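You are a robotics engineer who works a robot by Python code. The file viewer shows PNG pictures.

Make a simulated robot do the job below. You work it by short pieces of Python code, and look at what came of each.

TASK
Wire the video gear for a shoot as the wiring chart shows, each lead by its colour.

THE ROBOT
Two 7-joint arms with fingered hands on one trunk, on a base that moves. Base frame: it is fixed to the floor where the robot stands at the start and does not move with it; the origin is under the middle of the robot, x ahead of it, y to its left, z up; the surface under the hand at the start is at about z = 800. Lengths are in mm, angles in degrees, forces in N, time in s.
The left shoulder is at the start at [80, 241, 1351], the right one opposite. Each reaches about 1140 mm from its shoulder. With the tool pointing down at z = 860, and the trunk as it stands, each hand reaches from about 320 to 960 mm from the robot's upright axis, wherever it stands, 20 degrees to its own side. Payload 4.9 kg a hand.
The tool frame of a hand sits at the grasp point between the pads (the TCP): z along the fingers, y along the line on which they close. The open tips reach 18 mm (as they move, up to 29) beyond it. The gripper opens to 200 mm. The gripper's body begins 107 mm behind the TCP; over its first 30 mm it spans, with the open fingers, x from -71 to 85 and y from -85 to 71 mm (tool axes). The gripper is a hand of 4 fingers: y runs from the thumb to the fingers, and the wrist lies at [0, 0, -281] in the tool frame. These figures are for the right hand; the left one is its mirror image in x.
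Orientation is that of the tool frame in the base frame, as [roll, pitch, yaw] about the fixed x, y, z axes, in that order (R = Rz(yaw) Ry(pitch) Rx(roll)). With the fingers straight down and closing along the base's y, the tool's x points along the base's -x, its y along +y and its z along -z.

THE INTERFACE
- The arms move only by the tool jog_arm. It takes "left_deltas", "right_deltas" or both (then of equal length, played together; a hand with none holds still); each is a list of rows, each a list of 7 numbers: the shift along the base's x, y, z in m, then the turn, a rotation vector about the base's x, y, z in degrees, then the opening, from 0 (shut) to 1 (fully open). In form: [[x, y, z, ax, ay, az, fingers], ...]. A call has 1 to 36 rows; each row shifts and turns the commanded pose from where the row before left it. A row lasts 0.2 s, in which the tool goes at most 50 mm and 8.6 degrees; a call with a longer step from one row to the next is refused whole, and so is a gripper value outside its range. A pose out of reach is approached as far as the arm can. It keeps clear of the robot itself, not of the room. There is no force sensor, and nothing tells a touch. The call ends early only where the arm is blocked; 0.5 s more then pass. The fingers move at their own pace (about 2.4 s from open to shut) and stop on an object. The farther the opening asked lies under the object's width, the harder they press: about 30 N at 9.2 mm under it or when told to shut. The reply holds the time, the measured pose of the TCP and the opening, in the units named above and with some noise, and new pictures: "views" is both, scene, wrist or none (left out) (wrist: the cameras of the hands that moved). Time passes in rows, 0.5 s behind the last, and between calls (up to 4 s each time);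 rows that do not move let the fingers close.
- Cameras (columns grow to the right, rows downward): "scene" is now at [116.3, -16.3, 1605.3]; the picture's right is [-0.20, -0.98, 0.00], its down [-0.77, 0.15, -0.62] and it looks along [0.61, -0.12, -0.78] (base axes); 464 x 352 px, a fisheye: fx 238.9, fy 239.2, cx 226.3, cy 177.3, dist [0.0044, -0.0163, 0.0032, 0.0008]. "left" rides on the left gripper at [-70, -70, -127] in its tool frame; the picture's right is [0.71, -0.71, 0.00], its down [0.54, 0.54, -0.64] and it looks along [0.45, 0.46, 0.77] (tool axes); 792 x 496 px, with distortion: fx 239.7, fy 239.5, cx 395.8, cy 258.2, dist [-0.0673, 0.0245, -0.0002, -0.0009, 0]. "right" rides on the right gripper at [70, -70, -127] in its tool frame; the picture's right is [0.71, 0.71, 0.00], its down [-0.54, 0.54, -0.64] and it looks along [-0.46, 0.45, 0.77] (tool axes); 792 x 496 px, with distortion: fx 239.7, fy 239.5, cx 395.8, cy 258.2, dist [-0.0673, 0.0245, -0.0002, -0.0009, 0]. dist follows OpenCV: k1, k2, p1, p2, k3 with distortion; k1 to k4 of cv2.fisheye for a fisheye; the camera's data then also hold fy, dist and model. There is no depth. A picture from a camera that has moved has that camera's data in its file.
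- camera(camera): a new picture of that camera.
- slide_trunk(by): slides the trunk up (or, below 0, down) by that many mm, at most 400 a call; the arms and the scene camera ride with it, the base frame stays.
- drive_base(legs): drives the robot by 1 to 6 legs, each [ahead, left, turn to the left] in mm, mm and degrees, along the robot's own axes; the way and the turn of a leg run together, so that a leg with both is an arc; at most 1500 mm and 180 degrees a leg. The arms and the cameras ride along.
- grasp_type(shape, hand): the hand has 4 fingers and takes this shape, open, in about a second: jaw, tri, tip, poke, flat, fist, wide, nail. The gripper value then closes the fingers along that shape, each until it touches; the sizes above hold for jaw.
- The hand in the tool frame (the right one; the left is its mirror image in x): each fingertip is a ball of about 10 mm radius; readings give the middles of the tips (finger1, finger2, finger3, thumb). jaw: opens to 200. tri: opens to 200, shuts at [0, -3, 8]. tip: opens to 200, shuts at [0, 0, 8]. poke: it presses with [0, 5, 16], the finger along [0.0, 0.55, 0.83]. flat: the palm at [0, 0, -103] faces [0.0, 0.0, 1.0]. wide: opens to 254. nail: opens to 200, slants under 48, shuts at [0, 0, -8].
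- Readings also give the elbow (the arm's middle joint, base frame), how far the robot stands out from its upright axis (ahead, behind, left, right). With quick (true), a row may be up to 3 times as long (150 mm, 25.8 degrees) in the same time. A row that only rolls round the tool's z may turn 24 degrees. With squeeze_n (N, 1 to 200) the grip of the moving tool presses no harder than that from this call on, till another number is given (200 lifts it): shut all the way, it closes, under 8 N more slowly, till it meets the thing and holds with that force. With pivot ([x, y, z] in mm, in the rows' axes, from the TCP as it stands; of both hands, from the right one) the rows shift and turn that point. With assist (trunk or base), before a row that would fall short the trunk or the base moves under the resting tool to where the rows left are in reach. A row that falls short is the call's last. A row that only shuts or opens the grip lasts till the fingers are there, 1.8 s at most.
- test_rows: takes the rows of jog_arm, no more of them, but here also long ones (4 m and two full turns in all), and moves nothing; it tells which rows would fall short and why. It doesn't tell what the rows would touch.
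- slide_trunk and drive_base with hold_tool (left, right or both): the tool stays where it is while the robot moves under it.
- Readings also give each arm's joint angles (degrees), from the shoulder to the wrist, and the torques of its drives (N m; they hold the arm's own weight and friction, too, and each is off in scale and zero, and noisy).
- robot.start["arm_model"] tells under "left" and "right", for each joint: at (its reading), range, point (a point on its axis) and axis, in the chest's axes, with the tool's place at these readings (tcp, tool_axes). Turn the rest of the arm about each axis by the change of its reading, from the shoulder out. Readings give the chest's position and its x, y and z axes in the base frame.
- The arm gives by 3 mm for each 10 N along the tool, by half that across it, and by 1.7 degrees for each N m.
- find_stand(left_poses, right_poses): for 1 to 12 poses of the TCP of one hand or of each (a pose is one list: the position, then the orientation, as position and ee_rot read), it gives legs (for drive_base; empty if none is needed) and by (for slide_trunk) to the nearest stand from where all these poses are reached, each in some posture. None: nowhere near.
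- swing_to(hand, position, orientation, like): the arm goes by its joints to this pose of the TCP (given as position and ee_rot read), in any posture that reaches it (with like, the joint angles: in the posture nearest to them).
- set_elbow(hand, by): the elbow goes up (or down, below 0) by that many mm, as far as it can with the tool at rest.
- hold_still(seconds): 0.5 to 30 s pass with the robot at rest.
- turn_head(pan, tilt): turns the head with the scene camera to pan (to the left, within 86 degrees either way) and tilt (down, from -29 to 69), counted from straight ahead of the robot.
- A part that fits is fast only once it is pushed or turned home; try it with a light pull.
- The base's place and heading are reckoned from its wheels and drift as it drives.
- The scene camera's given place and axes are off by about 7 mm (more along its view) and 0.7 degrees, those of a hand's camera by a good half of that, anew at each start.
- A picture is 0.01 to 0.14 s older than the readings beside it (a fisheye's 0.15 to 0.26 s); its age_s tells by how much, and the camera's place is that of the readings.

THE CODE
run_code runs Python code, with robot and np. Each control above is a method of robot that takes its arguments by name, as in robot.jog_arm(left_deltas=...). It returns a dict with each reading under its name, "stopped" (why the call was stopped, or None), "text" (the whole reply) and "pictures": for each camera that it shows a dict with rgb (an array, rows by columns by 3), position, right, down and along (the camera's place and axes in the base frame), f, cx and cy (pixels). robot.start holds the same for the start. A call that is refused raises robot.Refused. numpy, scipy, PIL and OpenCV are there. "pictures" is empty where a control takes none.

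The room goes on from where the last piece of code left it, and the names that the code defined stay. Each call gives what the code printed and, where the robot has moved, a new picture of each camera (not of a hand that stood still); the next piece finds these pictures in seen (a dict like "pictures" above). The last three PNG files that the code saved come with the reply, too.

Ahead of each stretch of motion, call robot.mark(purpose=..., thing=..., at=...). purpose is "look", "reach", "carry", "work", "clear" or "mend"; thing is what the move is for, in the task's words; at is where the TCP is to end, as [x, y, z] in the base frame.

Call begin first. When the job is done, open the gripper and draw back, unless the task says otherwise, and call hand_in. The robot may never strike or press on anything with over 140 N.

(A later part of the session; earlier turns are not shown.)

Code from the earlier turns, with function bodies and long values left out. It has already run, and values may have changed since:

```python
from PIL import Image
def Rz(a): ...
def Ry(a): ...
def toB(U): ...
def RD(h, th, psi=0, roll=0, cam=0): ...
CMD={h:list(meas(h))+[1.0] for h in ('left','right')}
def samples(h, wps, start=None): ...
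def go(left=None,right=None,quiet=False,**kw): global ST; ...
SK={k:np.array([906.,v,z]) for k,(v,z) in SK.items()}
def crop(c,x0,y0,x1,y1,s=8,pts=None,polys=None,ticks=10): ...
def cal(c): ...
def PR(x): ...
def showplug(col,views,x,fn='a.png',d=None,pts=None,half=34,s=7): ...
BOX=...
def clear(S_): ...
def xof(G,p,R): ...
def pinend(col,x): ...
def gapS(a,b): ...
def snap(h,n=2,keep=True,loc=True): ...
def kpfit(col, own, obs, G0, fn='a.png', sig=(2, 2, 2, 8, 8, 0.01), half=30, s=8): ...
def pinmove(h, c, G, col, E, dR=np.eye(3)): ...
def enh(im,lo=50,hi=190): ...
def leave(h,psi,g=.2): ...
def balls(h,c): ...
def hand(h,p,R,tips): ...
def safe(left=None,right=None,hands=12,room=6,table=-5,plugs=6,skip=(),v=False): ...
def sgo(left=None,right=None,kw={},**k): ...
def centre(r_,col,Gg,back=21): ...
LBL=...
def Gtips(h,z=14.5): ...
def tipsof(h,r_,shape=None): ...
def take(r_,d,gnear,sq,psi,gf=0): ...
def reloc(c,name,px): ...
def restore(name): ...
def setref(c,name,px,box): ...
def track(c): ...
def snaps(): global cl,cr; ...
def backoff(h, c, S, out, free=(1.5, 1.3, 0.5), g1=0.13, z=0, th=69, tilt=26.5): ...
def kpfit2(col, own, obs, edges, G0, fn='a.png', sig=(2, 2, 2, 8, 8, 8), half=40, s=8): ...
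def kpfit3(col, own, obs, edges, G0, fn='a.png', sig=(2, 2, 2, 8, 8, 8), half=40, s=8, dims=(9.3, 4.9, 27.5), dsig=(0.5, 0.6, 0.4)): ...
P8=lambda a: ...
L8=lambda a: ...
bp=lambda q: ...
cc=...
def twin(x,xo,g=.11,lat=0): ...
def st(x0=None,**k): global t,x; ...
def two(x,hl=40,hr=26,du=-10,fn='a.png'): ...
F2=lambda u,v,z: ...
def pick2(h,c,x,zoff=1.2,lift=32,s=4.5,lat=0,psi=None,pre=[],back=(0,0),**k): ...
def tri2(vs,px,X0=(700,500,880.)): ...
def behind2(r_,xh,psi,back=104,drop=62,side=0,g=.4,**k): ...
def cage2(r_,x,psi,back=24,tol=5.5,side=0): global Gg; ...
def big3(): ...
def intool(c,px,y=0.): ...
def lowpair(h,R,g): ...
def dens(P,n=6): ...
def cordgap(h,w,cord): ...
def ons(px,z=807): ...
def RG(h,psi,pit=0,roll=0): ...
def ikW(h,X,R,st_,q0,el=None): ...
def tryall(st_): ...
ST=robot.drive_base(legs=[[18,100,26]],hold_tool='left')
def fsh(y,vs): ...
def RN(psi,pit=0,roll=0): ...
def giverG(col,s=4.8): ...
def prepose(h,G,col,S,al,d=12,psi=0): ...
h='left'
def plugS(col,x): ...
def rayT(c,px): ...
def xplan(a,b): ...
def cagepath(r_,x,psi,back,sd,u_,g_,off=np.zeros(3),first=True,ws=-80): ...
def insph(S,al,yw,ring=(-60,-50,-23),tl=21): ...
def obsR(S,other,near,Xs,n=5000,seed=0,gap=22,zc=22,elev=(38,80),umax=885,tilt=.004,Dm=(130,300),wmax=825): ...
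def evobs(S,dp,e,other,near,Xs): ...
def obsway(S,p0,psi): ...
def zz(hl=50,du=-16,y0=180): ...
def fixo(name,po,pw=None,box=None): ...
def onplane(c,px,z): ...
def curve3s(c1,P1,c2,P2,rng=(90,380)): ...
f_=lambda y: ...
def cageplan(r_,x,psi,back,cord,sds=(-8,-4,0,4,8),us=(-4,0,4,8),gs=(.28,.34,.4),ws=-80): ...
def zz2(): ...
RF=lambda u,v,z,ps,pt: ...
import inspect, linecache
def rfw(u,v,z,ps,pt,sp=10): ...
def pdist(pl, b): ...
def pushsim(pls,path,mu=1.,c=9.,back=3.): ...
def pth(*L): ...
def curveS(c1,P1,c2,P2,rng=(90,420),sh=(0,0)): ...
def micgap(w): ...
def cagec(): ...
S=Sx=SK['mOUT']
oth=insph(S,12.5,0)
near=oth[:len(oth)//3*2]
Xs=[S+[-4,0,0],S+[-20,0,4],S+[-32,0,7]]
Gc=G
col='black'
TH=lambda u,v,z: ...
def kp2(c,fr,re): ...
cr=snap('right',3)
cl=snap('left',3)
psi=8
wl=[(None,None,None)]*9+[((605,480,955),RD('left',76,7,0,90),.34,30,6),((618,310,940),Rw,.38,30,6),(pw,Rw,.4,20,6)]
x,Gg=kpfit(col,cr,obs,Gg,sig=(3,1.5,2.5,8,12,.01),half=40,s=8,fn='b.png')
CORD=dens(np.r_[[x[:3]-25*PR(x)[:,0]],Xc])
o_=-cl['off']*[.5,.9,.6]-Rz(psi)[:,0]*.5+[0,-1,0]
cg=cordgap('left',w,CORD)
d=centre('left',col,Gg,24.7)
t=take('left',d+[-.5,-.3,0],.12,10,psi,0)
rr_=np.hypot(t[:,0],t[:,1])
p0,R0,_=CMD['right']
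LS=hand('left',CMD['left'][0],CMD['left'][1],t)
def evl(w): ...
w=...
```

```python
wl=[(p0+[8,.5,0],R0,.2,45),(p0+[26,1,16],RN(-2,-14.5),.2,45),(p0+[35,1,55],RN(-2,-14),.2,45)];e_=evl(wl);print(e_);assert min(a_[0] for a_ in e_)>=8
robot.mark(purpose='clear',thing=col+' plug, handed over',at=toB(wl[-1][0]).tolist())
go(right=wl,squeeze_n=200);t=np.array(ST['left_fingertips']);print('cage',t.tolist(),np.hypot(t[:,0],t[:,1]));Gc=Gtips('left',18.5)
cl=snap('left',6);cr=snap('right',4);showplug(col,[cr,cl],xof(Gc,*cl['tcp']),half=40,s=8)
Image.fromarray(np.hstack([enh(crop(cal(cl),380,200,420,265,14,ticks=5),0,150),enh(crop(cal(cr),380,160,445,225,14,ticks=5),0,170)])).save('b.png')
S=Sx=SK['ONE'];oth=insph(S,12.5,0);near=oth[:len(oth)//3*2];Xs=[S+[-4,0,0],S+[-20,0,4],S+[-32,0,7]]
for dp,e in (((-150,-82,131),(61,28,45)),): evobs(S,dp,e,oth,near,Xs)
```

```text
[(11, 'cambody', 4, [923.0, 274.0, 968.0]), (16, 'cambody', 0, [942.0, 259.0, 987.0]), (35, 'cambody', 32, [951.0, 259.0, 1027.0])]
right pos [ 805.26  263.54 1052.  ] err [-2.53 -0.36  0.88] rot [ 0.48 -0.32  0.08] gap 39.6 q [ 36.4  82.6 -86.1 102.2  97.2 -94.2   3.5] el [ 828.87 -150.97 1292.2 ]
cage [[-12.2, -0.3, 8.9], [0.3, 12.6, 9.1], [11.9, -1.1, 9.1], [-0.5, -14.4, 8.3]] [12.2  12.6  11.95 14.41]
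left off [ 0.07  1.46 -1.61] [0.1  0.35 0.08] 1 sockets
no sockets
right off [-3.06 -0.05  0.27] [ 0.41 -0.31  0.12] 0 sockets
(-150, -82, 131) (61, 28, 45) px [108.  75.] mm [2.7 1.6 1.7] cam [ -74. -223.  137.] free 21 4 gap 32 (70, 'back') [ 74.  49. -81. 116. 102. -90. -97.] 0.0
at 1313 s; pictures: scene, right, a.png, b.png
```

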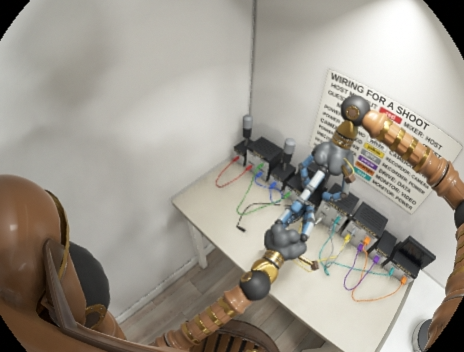

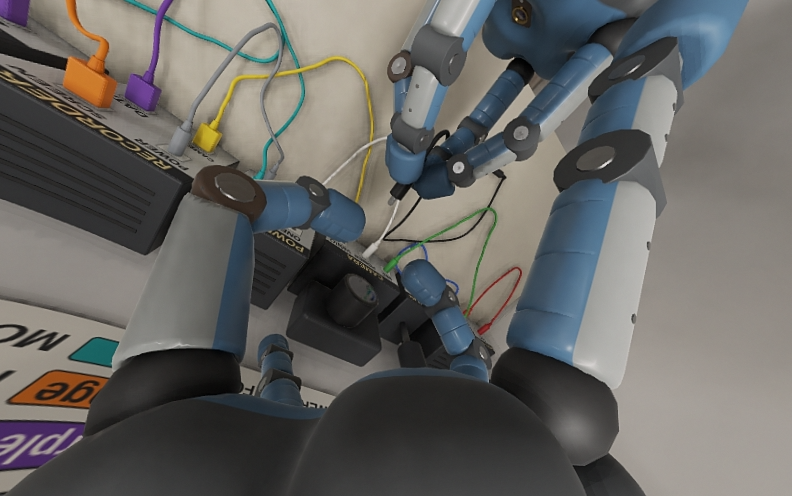

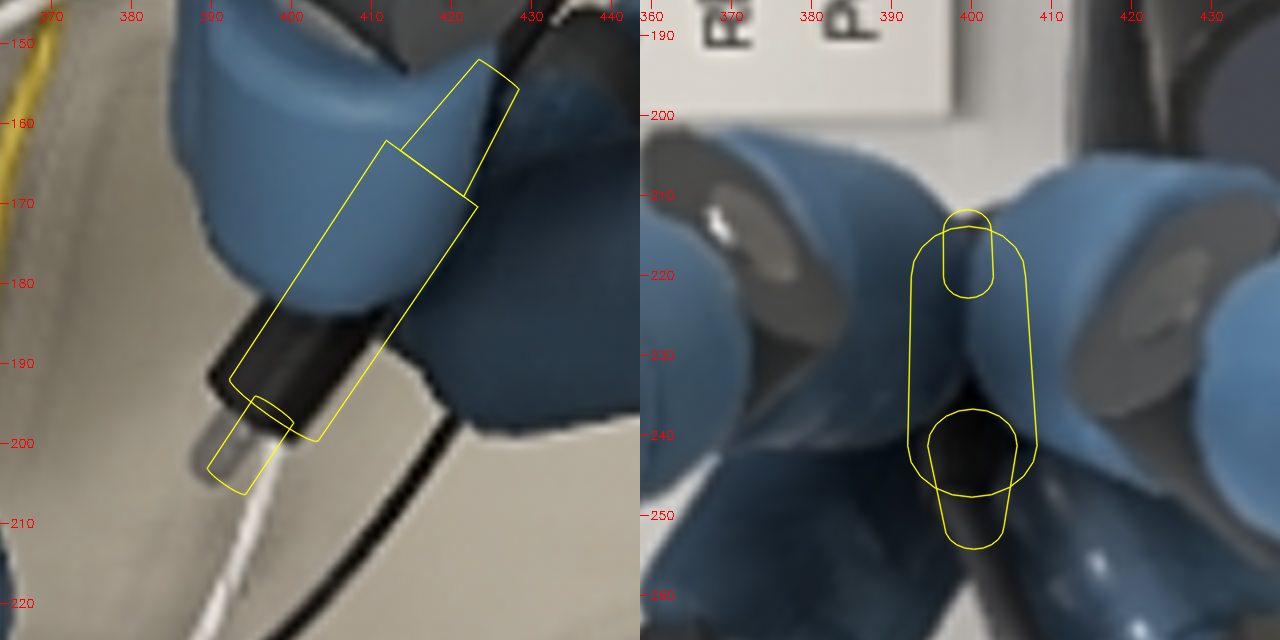

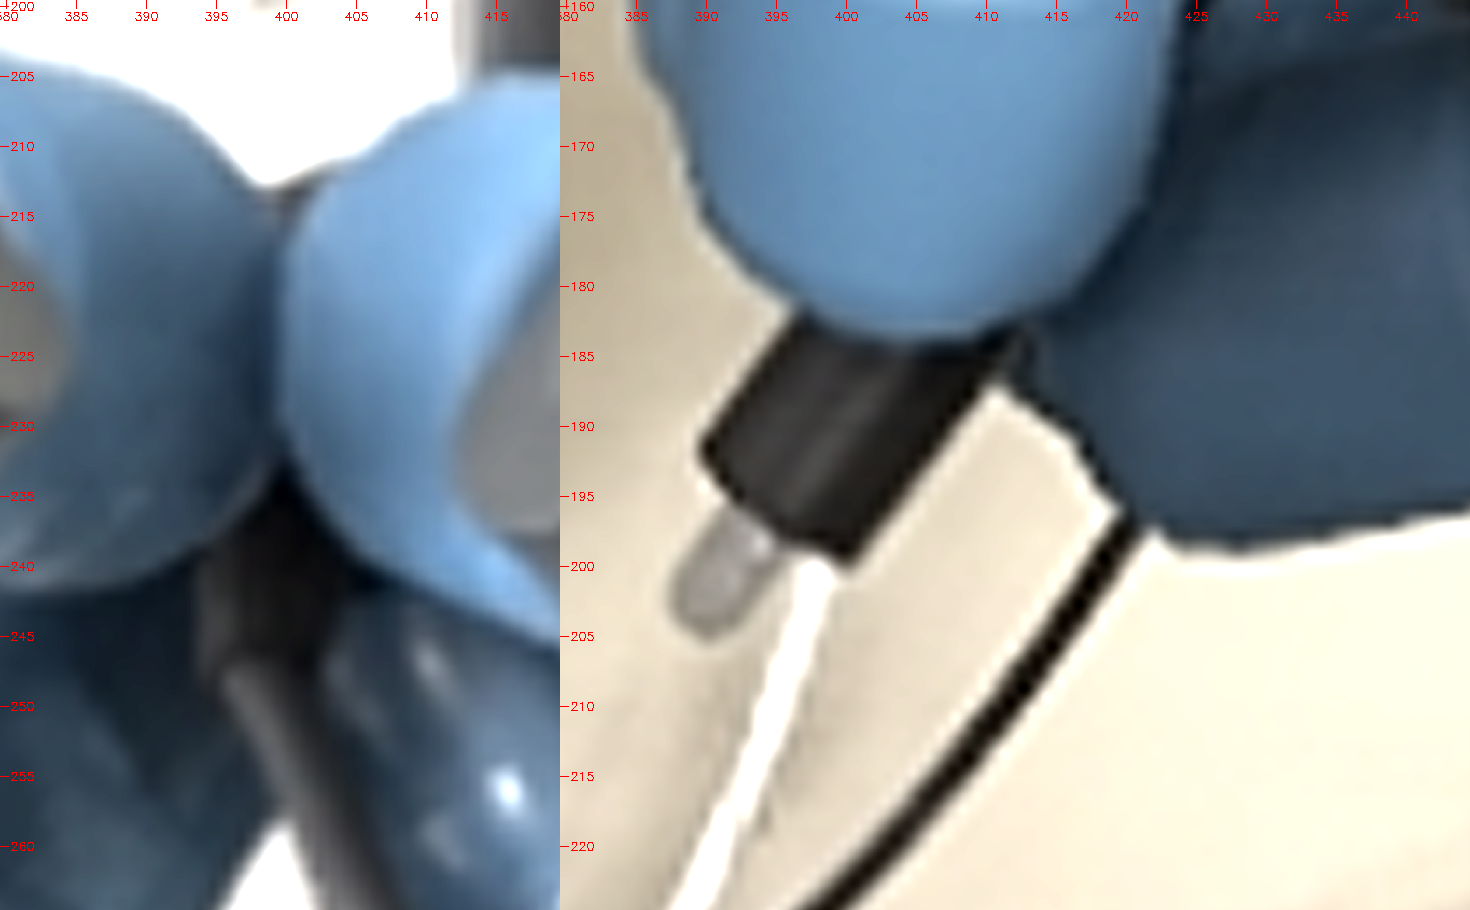

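```python
obs=[(cr,(0,0,0),(395,195.7),.9),(cr,(8.8,0,0),(388.7,204.8),1.),(cl,(-38.5,0,0),(398,249),1.),(cl,(-30,0,0),(399,242),1.5),(cl,(0,0,0),(403.5,217.5),1.5)]
x,G=kpfit(col,cl,obs,Gc,sig=(3,1.5,1.5,8,8,.01),half=40,s=8,fn='a.png');print((balls('left',cl)-x[:3])@PR(x))
EXCL={'ONE'};p0,R0,_=CMD['right'];gw,ob_=obsway(S,p0,0);print([np.round(w_[0]).tolist() for w_ in gw])
pe,Re_=pinmove('left',cl,G,col,S+[-10,0,0],Ry(x[4]+1.5)@Rz(-x[3]));print(pe,xof(G,pe+cl['off'],Re_),clear(hand('left',pe,Re_,t))['table'])
wr=[((768,252,975),RD('left',90,6,0,90),None,14,4),((808,232,922),Ry(2)@Rz(1.5)@Re_,None,20,5),(pe+[-14,0,4],Re_,None,18,5),(pe,Re_,None,10,2)]
for k in range(5):
    try: safe(left=wr,right=[(None,None,None)]*(2*k)+gw,room=3,v=True);break
    except RuntimeError as e:
        print(e)
        if 'hands' not in str(e) or k==4: raise
robot.mark(purpose='carry',thing='black lead to '+LBL['ONE'],at=toB(pe).tolist())
go(left=wr,right=[(None,None,None)]*(2*k)+gw);T0=np.array(ST['left_joint torques']);Gc=G
cr=snap('right',10);cl=snap('left',8);zz2();Image.fromarray(np.vstack([cr['rgb'],cl['rgb']])).resize((1188,1488),Image.BICUBIC).save('a.png')
```

```text
res [ 0.01  0.14  0.05 -0.17 -0.01  0.08  0.03 -0.16 -0.2   0.05] plug [ 767.08  262.42 1000.04    6.46   -6.1     0.15] 
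 in hand: centre [ 0.09 -2.08 20.34] axis [ 5.11 -9.11 99.45] pin end [ 1.25 -4.14 42.87] | pin at [789.46 264.96 997.63]
[[-12.17  -7.76   8.77]
 [-12.51  10.2    9.01]
 [-10.67   8.72  -8.78]
 [-10.88  -9.47  -9.44]]
[[786.0, 254.0, 1075.0], [775.0, 178.0, 1130.0], [755.0, 82.0, 1115.0], [755.0, 100.0, 1065.0], [755.0, 142.0, 1025.0]]
[852.06 223.55 896.61] [872.56 224.15 895.11  -0.09  -1.17   0.02] (np.float64(24.462461933938812), 75)
{} 18 rows
left [ -11.  -19.  -57.   98. -138.  -23.   84.    0.] [ 28. -13. -26. 124. -50.  -4. 172.   0.]
right [  36.   81. -106.  104.   93.  -99. -113.    0.] [ 81.  84. -77. 133. 128. -56.   2.   0.]
left pos [851.59 224.49 895.8 ] err [-0.47  0.94 -0.81] rot [0.15 0.28 0.58] gap 6.0 q [  -1.5   -8.1  -34.9   98.8 -105.2  -12.8  144.9] el [161.97 296.22 905.2 ]
right pos [ 753.    141.71 1024.2 ] err [-2.2  -0.47 -1.2 ] rot [ 0.3   0.13 -0.06] gap 39.6 q [ 75.6  51.5 -83.8 117.3 103.  -86.8 -96.8] el [ 644.29 -352.34 1076.3 ]
no sockets
right off [-2.93  0.44 -1.41] [0.29 0.15 0.04] 0 sockets
no sockets
left off [-0.12  1.02 -0.65] [0.14 0.3  0.45] 0 sockets
socket px [87.58 70.12] [405.3  205.72]
at 1318 s; pictures: scene, right, left, b.png, c.png, a.png
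```

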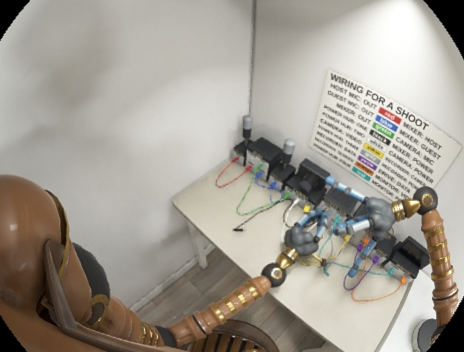

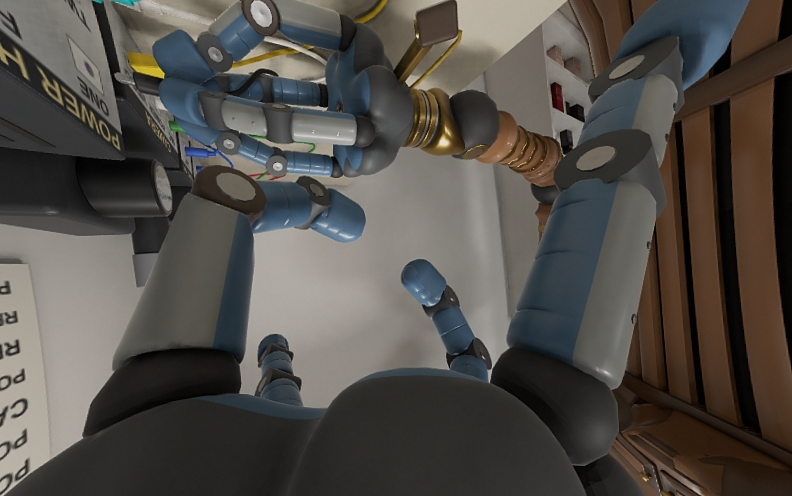

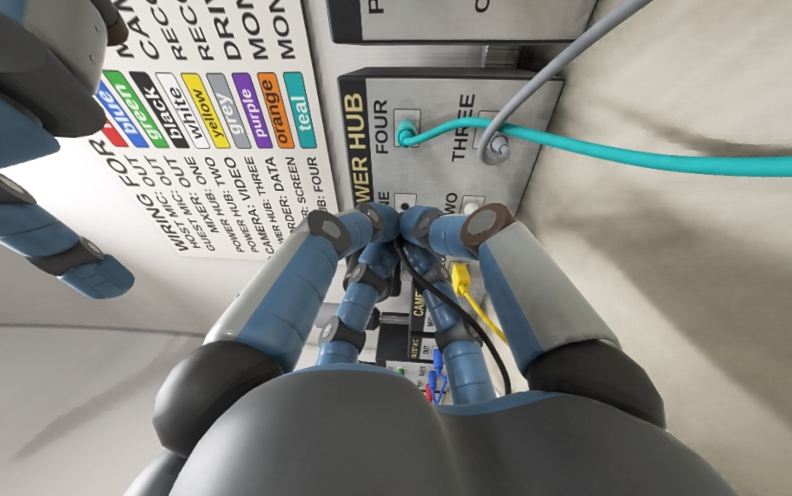

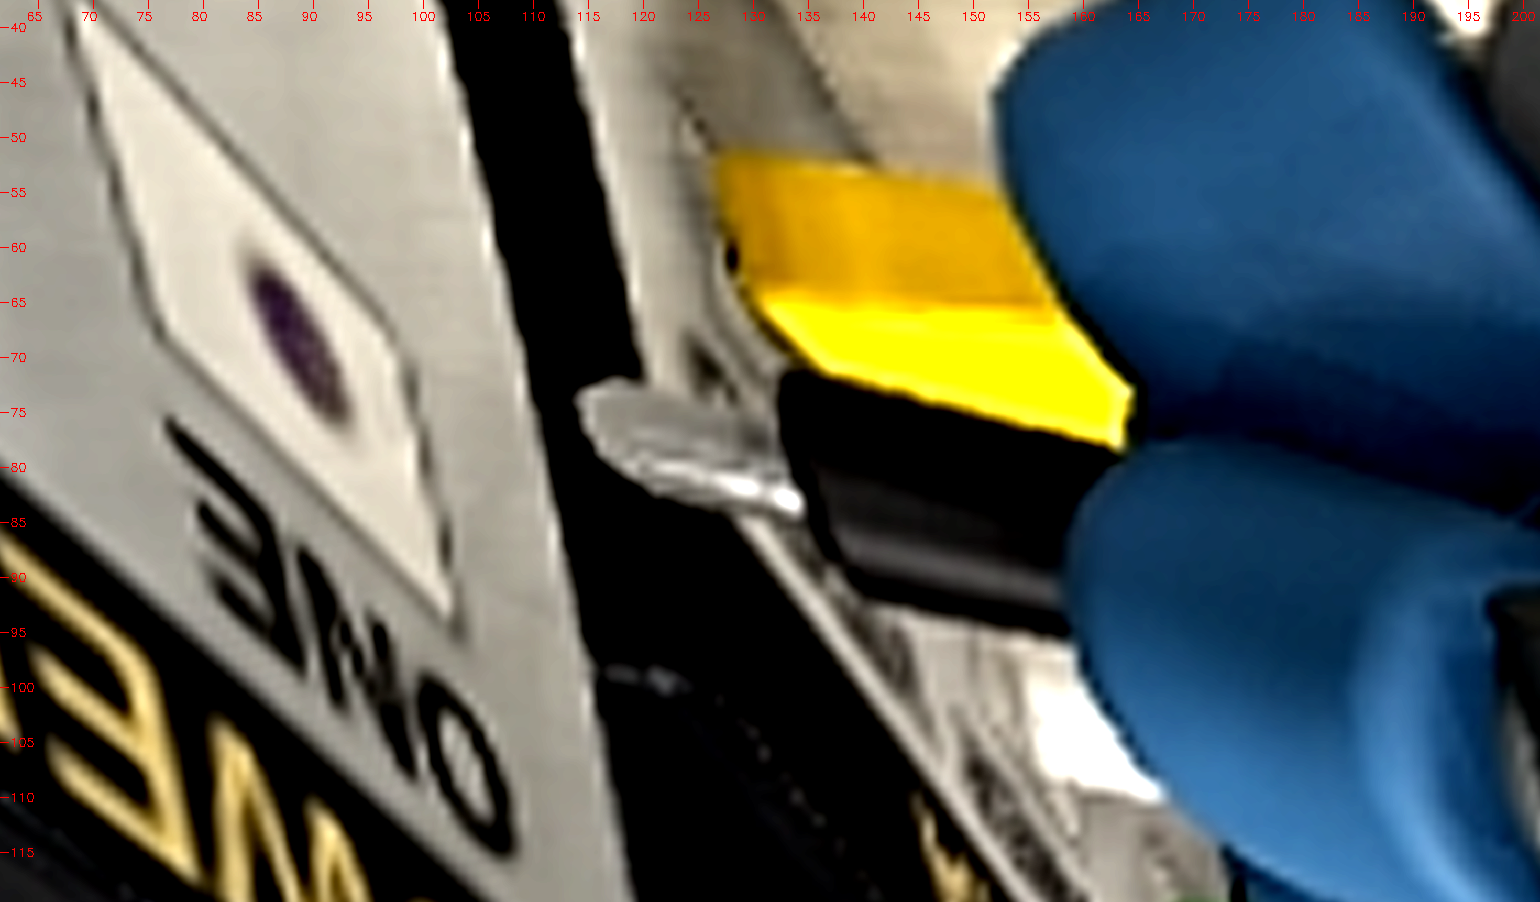

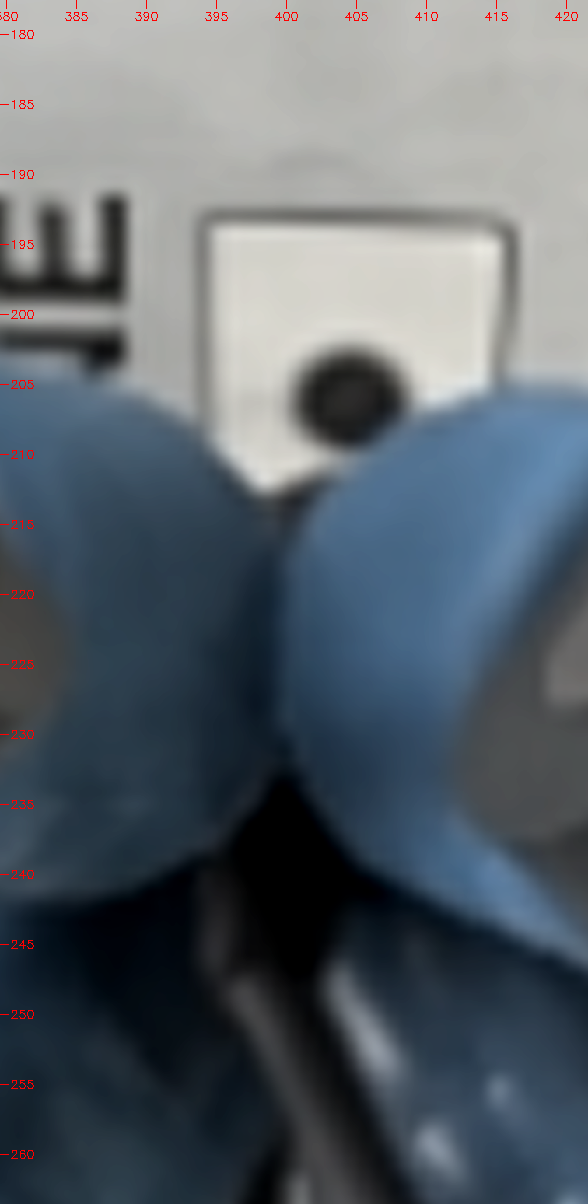

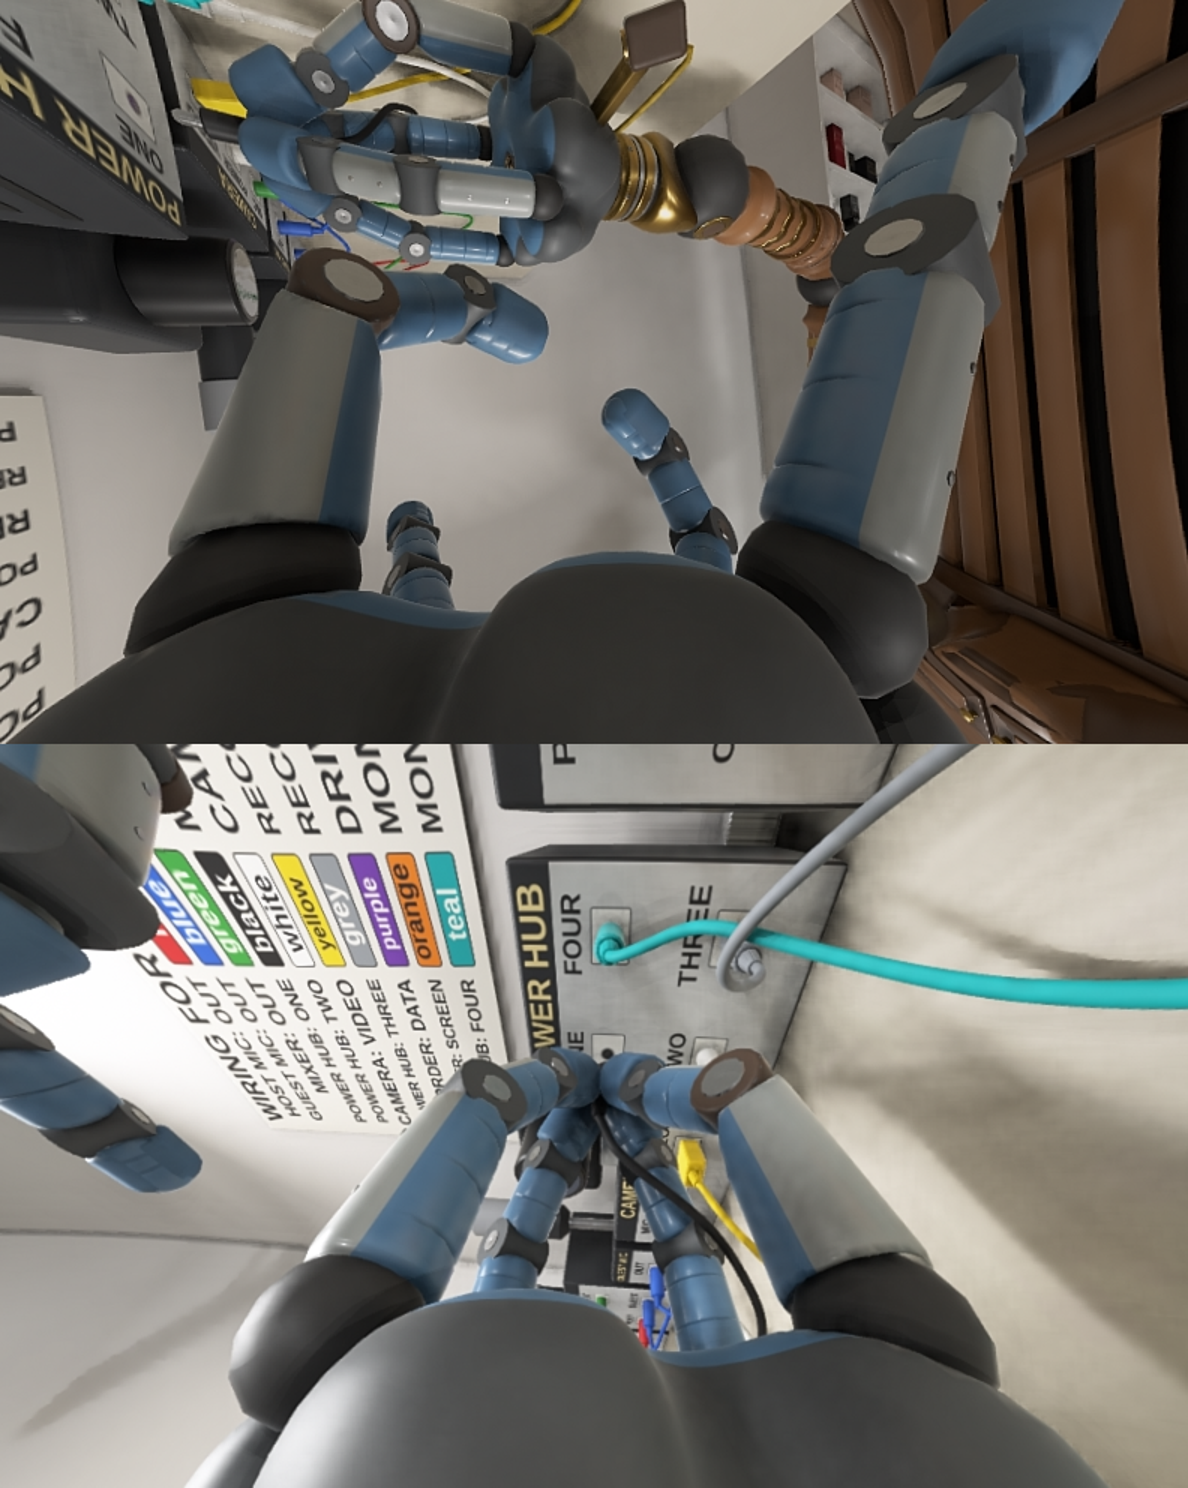

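```python
fixo('ONE',(88.8,68.8),(404.6,206.1),box=(72,76,108,118))
obs=[(cr,0,(136.5,81.6),np.array([1.,.6])),(cr,8.8,(113.7,75.8),np.array([1.2,.7])),(cl,0,(404,217.4),np.array([1.,1.2])),(cl,-38.5,(398,249),np.array([.7,1.2])),(cl,-30,(399.2,242),np.array([1.,3]))]
x,G=kpfit2(col,cl,obs,[(cr,(0,0),(120,77.3),.4),(cr,(0,0),(130,79.8),.4),(cr,(0,0),(150,84.6),.4)],Gc,sig=(3,2,2,6,8,.01),half=48,s=7,fn='b.png')
print(G[0],G[1][:,0],(balls('left',cl)-x[:3])@PR(x),cagec())
assert abs(x[3])<4 and abs(x[4])<5 and np.abs(pinend(col,x)-S-[-10,0,0]).max()<3.5
robot.mark(purpose='work',thing='black plug into '+LBL['ONE'],at=toB(CMD[h][0]+[20,0,0]).tolist())
pa,Ra=pinmove(h,cl,G,col,S+[-2.4,-.5,.4],Rz(-x[3]*.7)@Ry((x[4]+1)*.7));sgo(left=[(pa,Ra,None,3.5,2.5)],room=2,table=5,kw=dict(quiet=True));st(hl=50,hr=26,du=-10);print(cagec())
```

```text
off [-2.35  0.68 -0.68]
off [ 0.05  0.74 -1.2 ]
res [-0.8 -0.7  0.9 -0.2 -0.9  0.6 -0.2  0.3  0.  -0.2 -0.4 -0.   0.2] 
plug [872.94 224.14 895.22   0.51  -2.1    0.16] pin-socket [-9.62  0.16 -0.01] +- [0.41 0.99 0.62]
[ 0.62 -1.86 20.74] [ 0.06 -0.1   0.99] [[-12.7   -8.26   8.81]
 [-12.99   9.7    9.06]
 [-10.96   8.21  -8.72]
 [-11.21  -9.98  -9.38]] [-44.2  -0.3   1.2]
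{'l:table': (20.5, 2, 75)} 3 rows
no sockets
left off [ 0.47  1.04 -0.62] [-0.23  0.15  0.15] 0 sockets
no sockets
right off [-2.91  0.34 -1.32] [0.29 0.15 0.04] 0 sockets
shift [0.28 0.07] off [-2.32  0.57 -0.61]
pin [-2.  -0.4  1.1] ring [-36.6  -0.4   1.8] tilt -5.2 F [-3.  -0.1  0.6] r [12.2 12.6 12.  14.4] table 20.7
[-36.6  -0.5   1.7]
at 1319 s; pictures: scene, left, b.png, a.png
```

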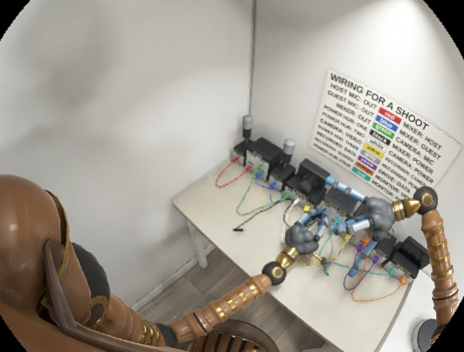

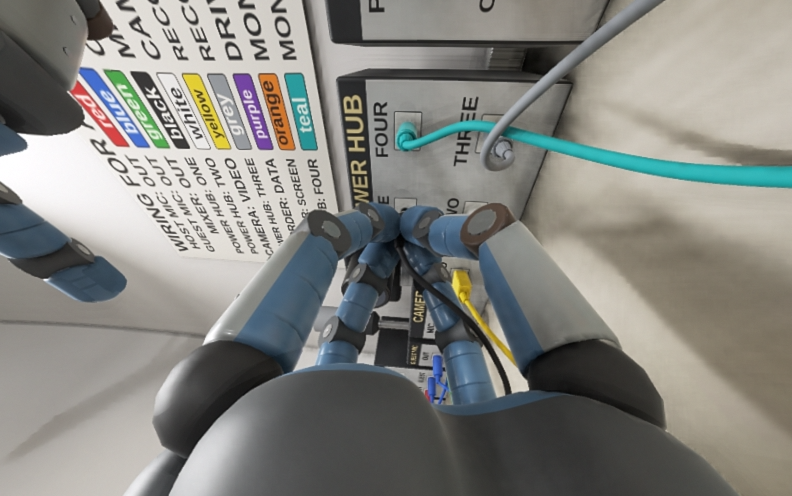

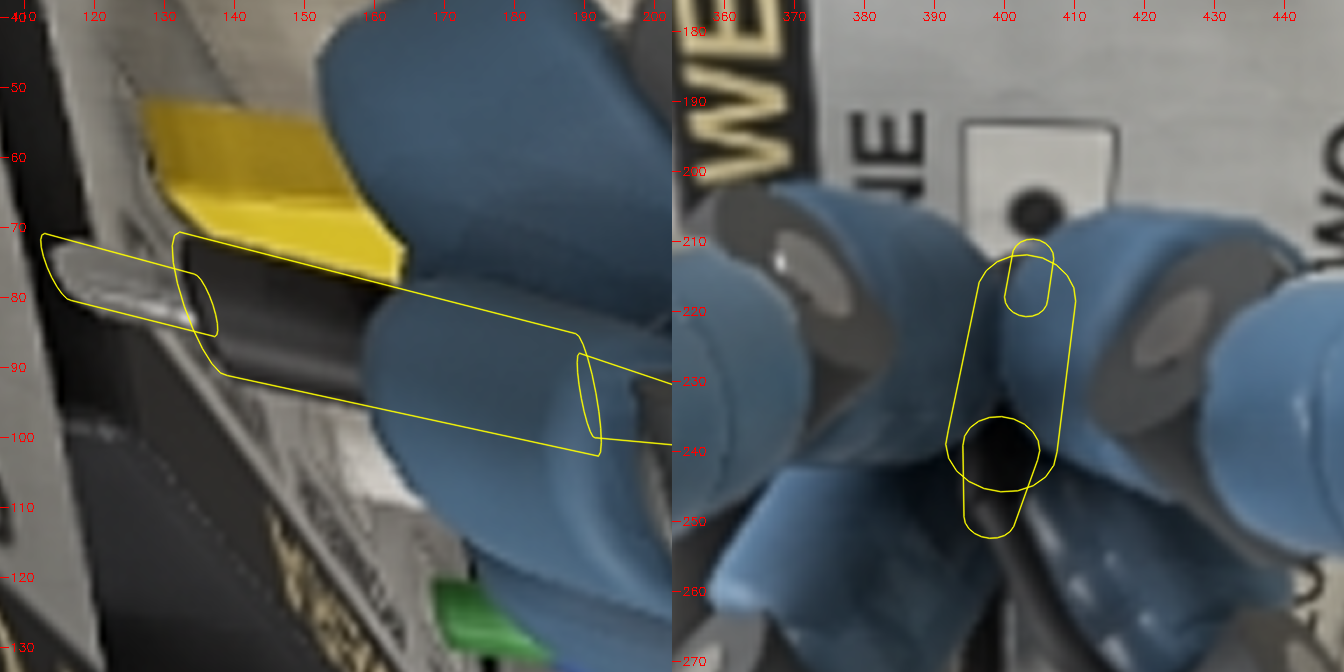

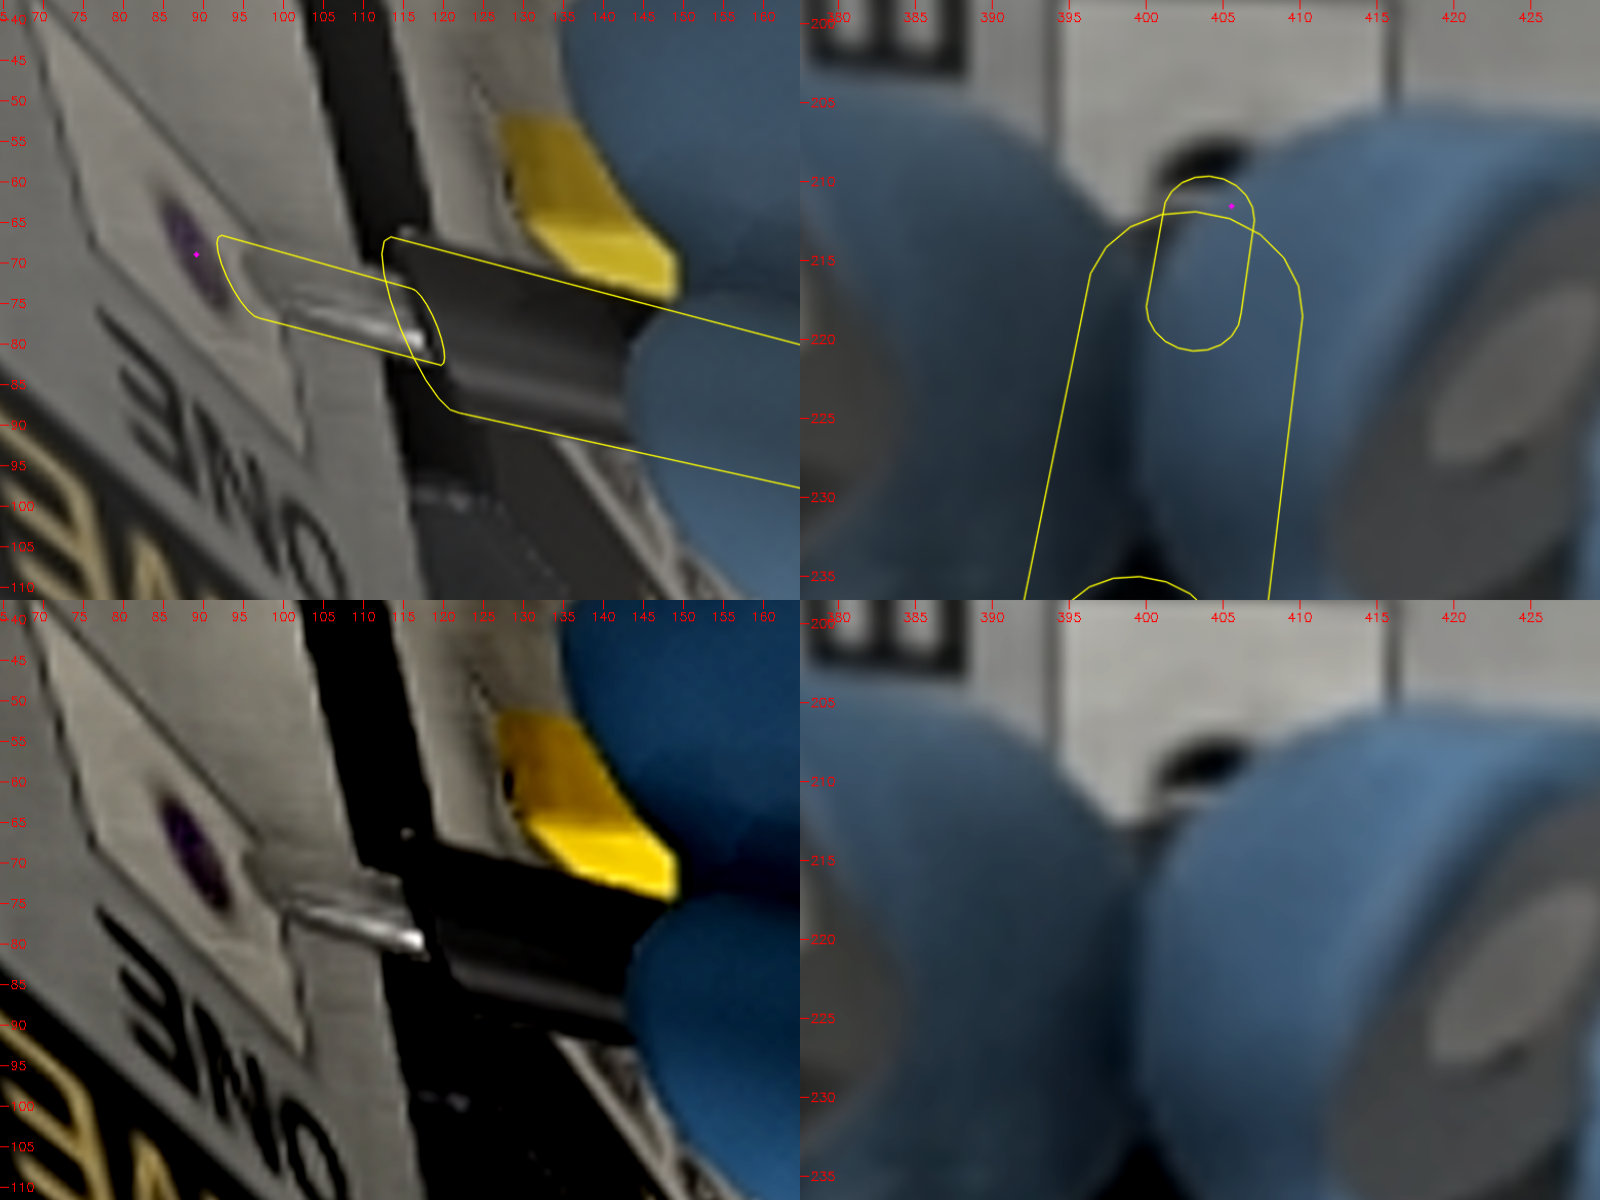

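```python
import inspect, linecache
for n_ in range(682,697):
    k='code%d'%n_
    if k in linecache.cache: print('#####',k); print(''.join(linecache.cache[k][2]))
st(hl=50,hr=26,du=-10);print(cagec(),CMD['left'][0])
```

```text
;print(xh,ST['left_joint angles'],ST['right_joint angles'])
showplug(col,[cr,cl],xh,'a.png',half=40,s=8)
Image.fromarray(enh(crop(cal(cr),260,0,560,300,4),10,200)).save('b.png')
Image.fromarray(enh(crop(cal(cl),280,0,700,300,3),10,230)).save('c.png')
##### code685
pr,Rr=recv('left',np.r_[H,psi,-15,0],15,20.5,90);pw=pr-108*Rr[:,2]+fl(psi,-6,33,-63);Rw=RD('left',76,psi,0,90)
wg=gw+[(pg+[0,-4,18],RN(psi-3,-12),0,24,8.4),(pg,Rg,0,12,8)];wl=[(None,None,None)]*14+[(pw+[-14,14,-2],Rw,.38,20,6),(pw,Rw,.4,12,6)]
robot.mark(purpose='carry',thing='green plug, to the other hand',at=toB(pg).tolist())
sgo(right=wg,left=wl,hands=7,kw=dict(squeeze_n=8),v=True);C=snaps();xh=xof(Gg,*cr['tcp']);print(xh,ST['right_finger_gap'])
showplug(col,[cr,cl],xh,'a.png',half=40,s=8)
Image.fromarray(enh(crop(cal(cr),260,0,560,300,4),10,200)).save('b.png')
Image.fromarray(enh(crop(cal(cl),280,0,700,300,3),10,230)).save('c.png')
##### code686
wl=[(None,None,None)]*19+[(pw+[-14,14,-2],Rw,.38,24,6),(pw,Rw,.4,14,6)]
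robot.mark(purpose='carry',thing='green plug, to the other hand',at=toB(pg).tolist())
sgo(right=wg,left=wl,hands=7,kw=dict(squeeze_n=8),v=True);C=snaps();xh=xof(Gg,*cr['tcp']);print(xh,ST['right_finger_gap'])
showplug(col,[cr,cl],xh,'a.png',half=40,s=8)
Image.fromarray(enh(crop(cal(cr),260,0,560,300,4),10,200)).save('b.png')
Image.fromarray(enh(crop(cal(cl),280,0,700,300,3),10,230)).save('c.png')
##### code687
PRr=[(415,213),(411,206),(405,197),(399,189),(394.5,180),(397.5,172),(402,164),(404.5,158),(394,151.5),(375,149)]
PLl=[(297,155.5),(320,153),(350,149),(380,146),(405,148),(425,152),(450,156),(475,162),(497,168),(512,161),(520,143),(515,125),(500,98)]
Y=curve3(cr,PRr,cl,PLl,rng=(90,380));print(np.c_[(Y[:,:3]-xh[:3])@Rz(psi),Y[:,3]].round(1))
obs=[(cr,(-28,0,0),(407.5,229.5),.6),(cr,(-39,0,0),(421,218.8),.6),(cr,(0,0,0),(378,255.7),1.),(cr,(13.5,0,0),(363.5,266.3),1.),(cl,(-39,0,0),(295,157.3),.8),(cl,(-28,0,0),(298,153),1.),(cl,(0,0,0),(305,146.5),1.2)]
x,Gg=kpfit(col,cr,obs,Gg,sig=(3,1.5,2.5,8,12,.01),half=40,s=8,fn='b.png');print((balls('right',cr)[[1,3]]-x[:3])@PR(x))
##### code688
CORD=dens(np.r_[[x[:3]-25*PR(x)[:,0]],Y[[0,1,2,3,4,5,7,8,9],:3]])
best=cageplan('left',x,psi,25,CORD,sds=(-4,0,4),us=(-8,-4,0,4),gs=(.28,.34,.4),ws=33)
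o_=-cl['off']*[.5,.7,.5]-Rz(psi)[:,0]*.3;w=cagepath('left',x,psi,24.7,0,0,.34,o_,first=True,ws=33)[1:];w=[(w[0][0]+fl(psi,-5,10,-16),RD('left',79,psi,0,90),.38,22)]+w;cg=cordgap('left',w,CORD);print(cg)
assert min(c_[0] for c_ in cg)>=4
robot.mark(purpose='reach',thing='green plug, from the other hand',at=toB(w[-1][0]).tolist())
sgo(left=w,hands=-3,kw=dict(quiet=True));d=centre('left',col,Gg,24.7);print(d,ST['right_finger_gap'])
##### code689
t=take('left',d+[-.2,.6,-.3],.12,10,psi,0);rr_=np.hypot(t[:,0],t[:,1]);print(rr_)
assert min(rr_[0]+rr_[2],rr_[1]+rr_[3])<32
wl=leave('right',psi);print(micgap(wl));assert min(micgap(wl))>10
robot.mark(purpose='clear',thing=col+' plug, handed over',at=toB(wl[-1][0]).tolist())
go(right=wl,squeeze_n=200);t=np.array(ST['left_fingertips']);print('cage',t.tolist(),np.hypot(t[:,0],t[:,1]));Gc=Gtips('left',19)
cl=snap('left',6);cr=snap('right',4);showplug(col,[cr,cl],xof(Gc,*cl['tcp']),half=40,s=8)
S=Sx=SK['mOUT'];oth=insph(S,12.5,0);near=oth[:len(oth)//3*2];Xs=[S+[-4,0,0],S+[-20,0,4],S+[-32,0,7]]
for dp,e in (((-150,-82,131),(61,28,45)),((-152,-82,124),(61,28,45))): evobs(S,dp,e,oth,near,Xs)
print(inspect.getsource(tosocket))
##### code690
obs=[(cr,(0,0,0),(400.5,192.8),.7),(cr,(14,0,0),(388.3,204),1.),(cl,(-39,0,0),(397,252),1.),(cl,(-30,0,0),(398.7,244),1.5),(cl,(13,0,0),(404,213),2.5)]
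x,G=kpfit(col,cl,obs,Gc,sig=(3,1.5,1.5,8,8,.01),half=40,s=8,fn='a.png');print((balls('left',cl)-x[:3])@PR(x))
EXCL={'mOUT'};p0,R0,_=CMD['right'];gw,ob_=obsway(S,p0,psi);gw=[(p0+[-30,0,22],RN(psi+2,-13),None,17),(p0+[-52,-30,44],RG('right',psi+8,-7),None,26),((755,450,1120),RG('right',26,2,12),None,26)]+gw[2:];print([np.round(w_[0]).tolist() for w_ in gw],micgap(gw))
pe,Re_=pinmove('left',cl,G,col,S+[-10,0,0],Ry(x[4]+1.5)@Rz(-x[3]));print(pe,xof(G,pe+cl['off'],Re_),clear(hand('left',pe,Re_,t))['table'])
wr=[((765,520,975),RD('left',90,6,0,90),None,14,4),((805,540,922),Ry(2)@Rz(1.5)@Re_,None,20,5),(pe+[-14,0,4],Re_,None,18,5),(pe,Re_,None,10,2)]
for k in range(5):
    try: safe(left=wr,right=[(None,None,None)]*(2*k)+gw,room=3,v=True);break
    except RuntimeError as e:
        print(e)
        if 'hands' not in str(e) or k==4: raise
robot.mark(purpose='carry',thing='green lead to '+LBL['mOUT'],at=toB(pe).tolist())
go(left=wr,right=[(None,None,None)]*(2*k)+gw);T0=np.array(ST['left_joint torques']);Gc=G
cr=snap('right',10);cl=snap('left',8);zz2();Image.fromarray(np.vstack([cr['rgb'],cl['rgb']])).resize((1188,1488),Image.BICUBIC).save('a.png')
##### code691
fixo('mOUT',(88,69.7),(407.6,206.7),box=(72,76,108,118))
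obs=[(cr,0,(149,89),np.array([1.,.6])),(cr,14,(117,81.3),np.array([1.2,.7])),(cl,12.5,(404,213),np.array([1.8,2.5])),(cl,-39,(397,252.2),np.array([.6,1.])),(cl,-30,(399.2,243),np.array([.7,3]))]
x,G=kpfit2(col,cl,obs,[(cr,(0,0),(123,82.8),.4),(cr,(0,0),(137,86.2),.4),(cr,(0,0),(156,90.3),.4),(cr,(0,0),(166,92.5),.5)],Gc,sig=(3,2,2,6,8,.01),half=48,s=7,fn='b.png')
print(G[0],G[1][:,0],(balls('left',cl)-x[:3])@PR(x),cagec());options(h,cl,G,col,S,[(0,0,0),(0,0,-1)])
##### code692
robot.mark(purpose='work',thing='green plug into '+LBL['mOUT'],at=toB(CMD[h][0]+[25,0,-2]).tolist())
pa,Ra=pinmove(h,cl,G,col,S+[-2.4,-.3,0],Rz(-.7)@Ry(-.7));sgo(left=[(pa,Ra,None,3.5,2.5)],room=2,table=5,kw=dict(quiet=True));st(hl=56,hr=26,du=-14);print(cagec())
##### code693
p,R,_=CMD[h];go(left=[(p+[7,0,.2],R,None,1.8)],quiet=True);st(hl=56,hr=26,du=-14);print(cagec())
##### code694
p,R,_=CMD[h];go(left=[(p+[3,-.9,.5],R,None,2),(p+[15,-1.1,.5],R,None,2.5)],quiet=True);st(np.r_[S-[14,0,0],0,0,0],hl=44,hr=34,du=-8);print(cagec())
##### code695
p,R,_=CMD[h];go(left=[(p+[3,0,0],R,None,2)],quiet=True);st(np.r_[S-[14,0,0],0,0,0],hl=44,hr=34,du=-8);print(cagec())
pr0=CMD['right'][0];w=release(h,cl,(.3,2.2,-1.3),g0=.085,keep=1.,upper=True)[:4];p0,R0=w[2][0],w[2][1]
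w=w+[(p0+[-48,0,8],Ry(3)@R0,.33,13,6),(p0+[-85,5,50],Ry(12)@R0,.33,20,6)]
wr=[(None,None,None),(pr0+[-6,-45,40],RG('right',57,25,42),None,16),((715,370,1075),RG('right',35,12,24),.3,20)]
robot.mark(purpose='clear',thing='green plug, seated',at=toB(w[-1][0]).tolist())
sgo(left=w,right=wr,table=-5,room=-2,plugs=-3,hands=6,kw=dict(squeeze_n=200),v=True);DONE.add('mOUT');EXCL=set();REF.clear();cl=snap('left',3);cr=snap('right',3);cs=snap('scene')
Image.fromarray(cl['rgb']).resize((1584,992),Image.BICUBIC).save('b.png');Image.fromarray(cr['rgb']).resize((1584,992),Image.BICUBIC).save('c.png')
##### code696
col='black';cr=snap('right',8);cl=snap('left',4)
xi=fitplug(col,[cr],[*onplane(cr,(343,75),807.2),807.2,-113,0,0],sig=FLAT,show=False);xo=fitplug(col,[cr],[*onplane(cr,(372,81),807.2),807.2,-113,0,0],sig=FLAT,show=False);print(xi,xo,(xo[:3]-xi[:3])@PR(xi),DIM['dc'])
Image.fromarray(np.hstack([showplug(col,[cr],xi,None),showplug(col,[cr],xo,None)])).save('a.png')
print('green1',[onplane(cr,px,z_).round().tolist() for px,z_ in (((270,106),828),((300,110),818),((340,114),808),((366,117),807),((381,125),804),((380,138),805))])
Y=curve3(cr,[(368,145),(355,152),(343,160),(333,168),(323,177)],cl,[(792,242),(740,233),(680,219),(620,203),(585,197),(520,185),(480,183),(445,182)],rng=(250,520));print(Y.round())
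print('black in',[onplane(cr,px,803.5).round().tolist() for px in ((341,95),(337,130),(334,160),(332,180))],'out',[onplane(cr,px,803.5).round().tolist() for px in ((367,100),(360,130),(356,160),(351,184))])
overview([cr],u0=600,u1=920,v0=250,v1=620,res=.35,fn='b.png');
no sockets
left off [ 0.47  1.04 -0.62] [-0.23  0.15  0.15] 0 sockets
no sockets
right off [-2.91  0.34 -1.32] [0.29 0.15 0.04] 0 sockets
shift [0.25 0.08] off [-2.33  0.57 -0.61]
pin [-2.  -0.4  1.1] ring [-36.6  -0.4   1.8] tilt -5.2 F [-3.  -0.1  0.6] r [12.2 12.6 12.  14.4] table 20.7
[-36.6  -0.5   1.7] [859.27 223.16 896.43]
at 1319 s; pictures: a.png
```

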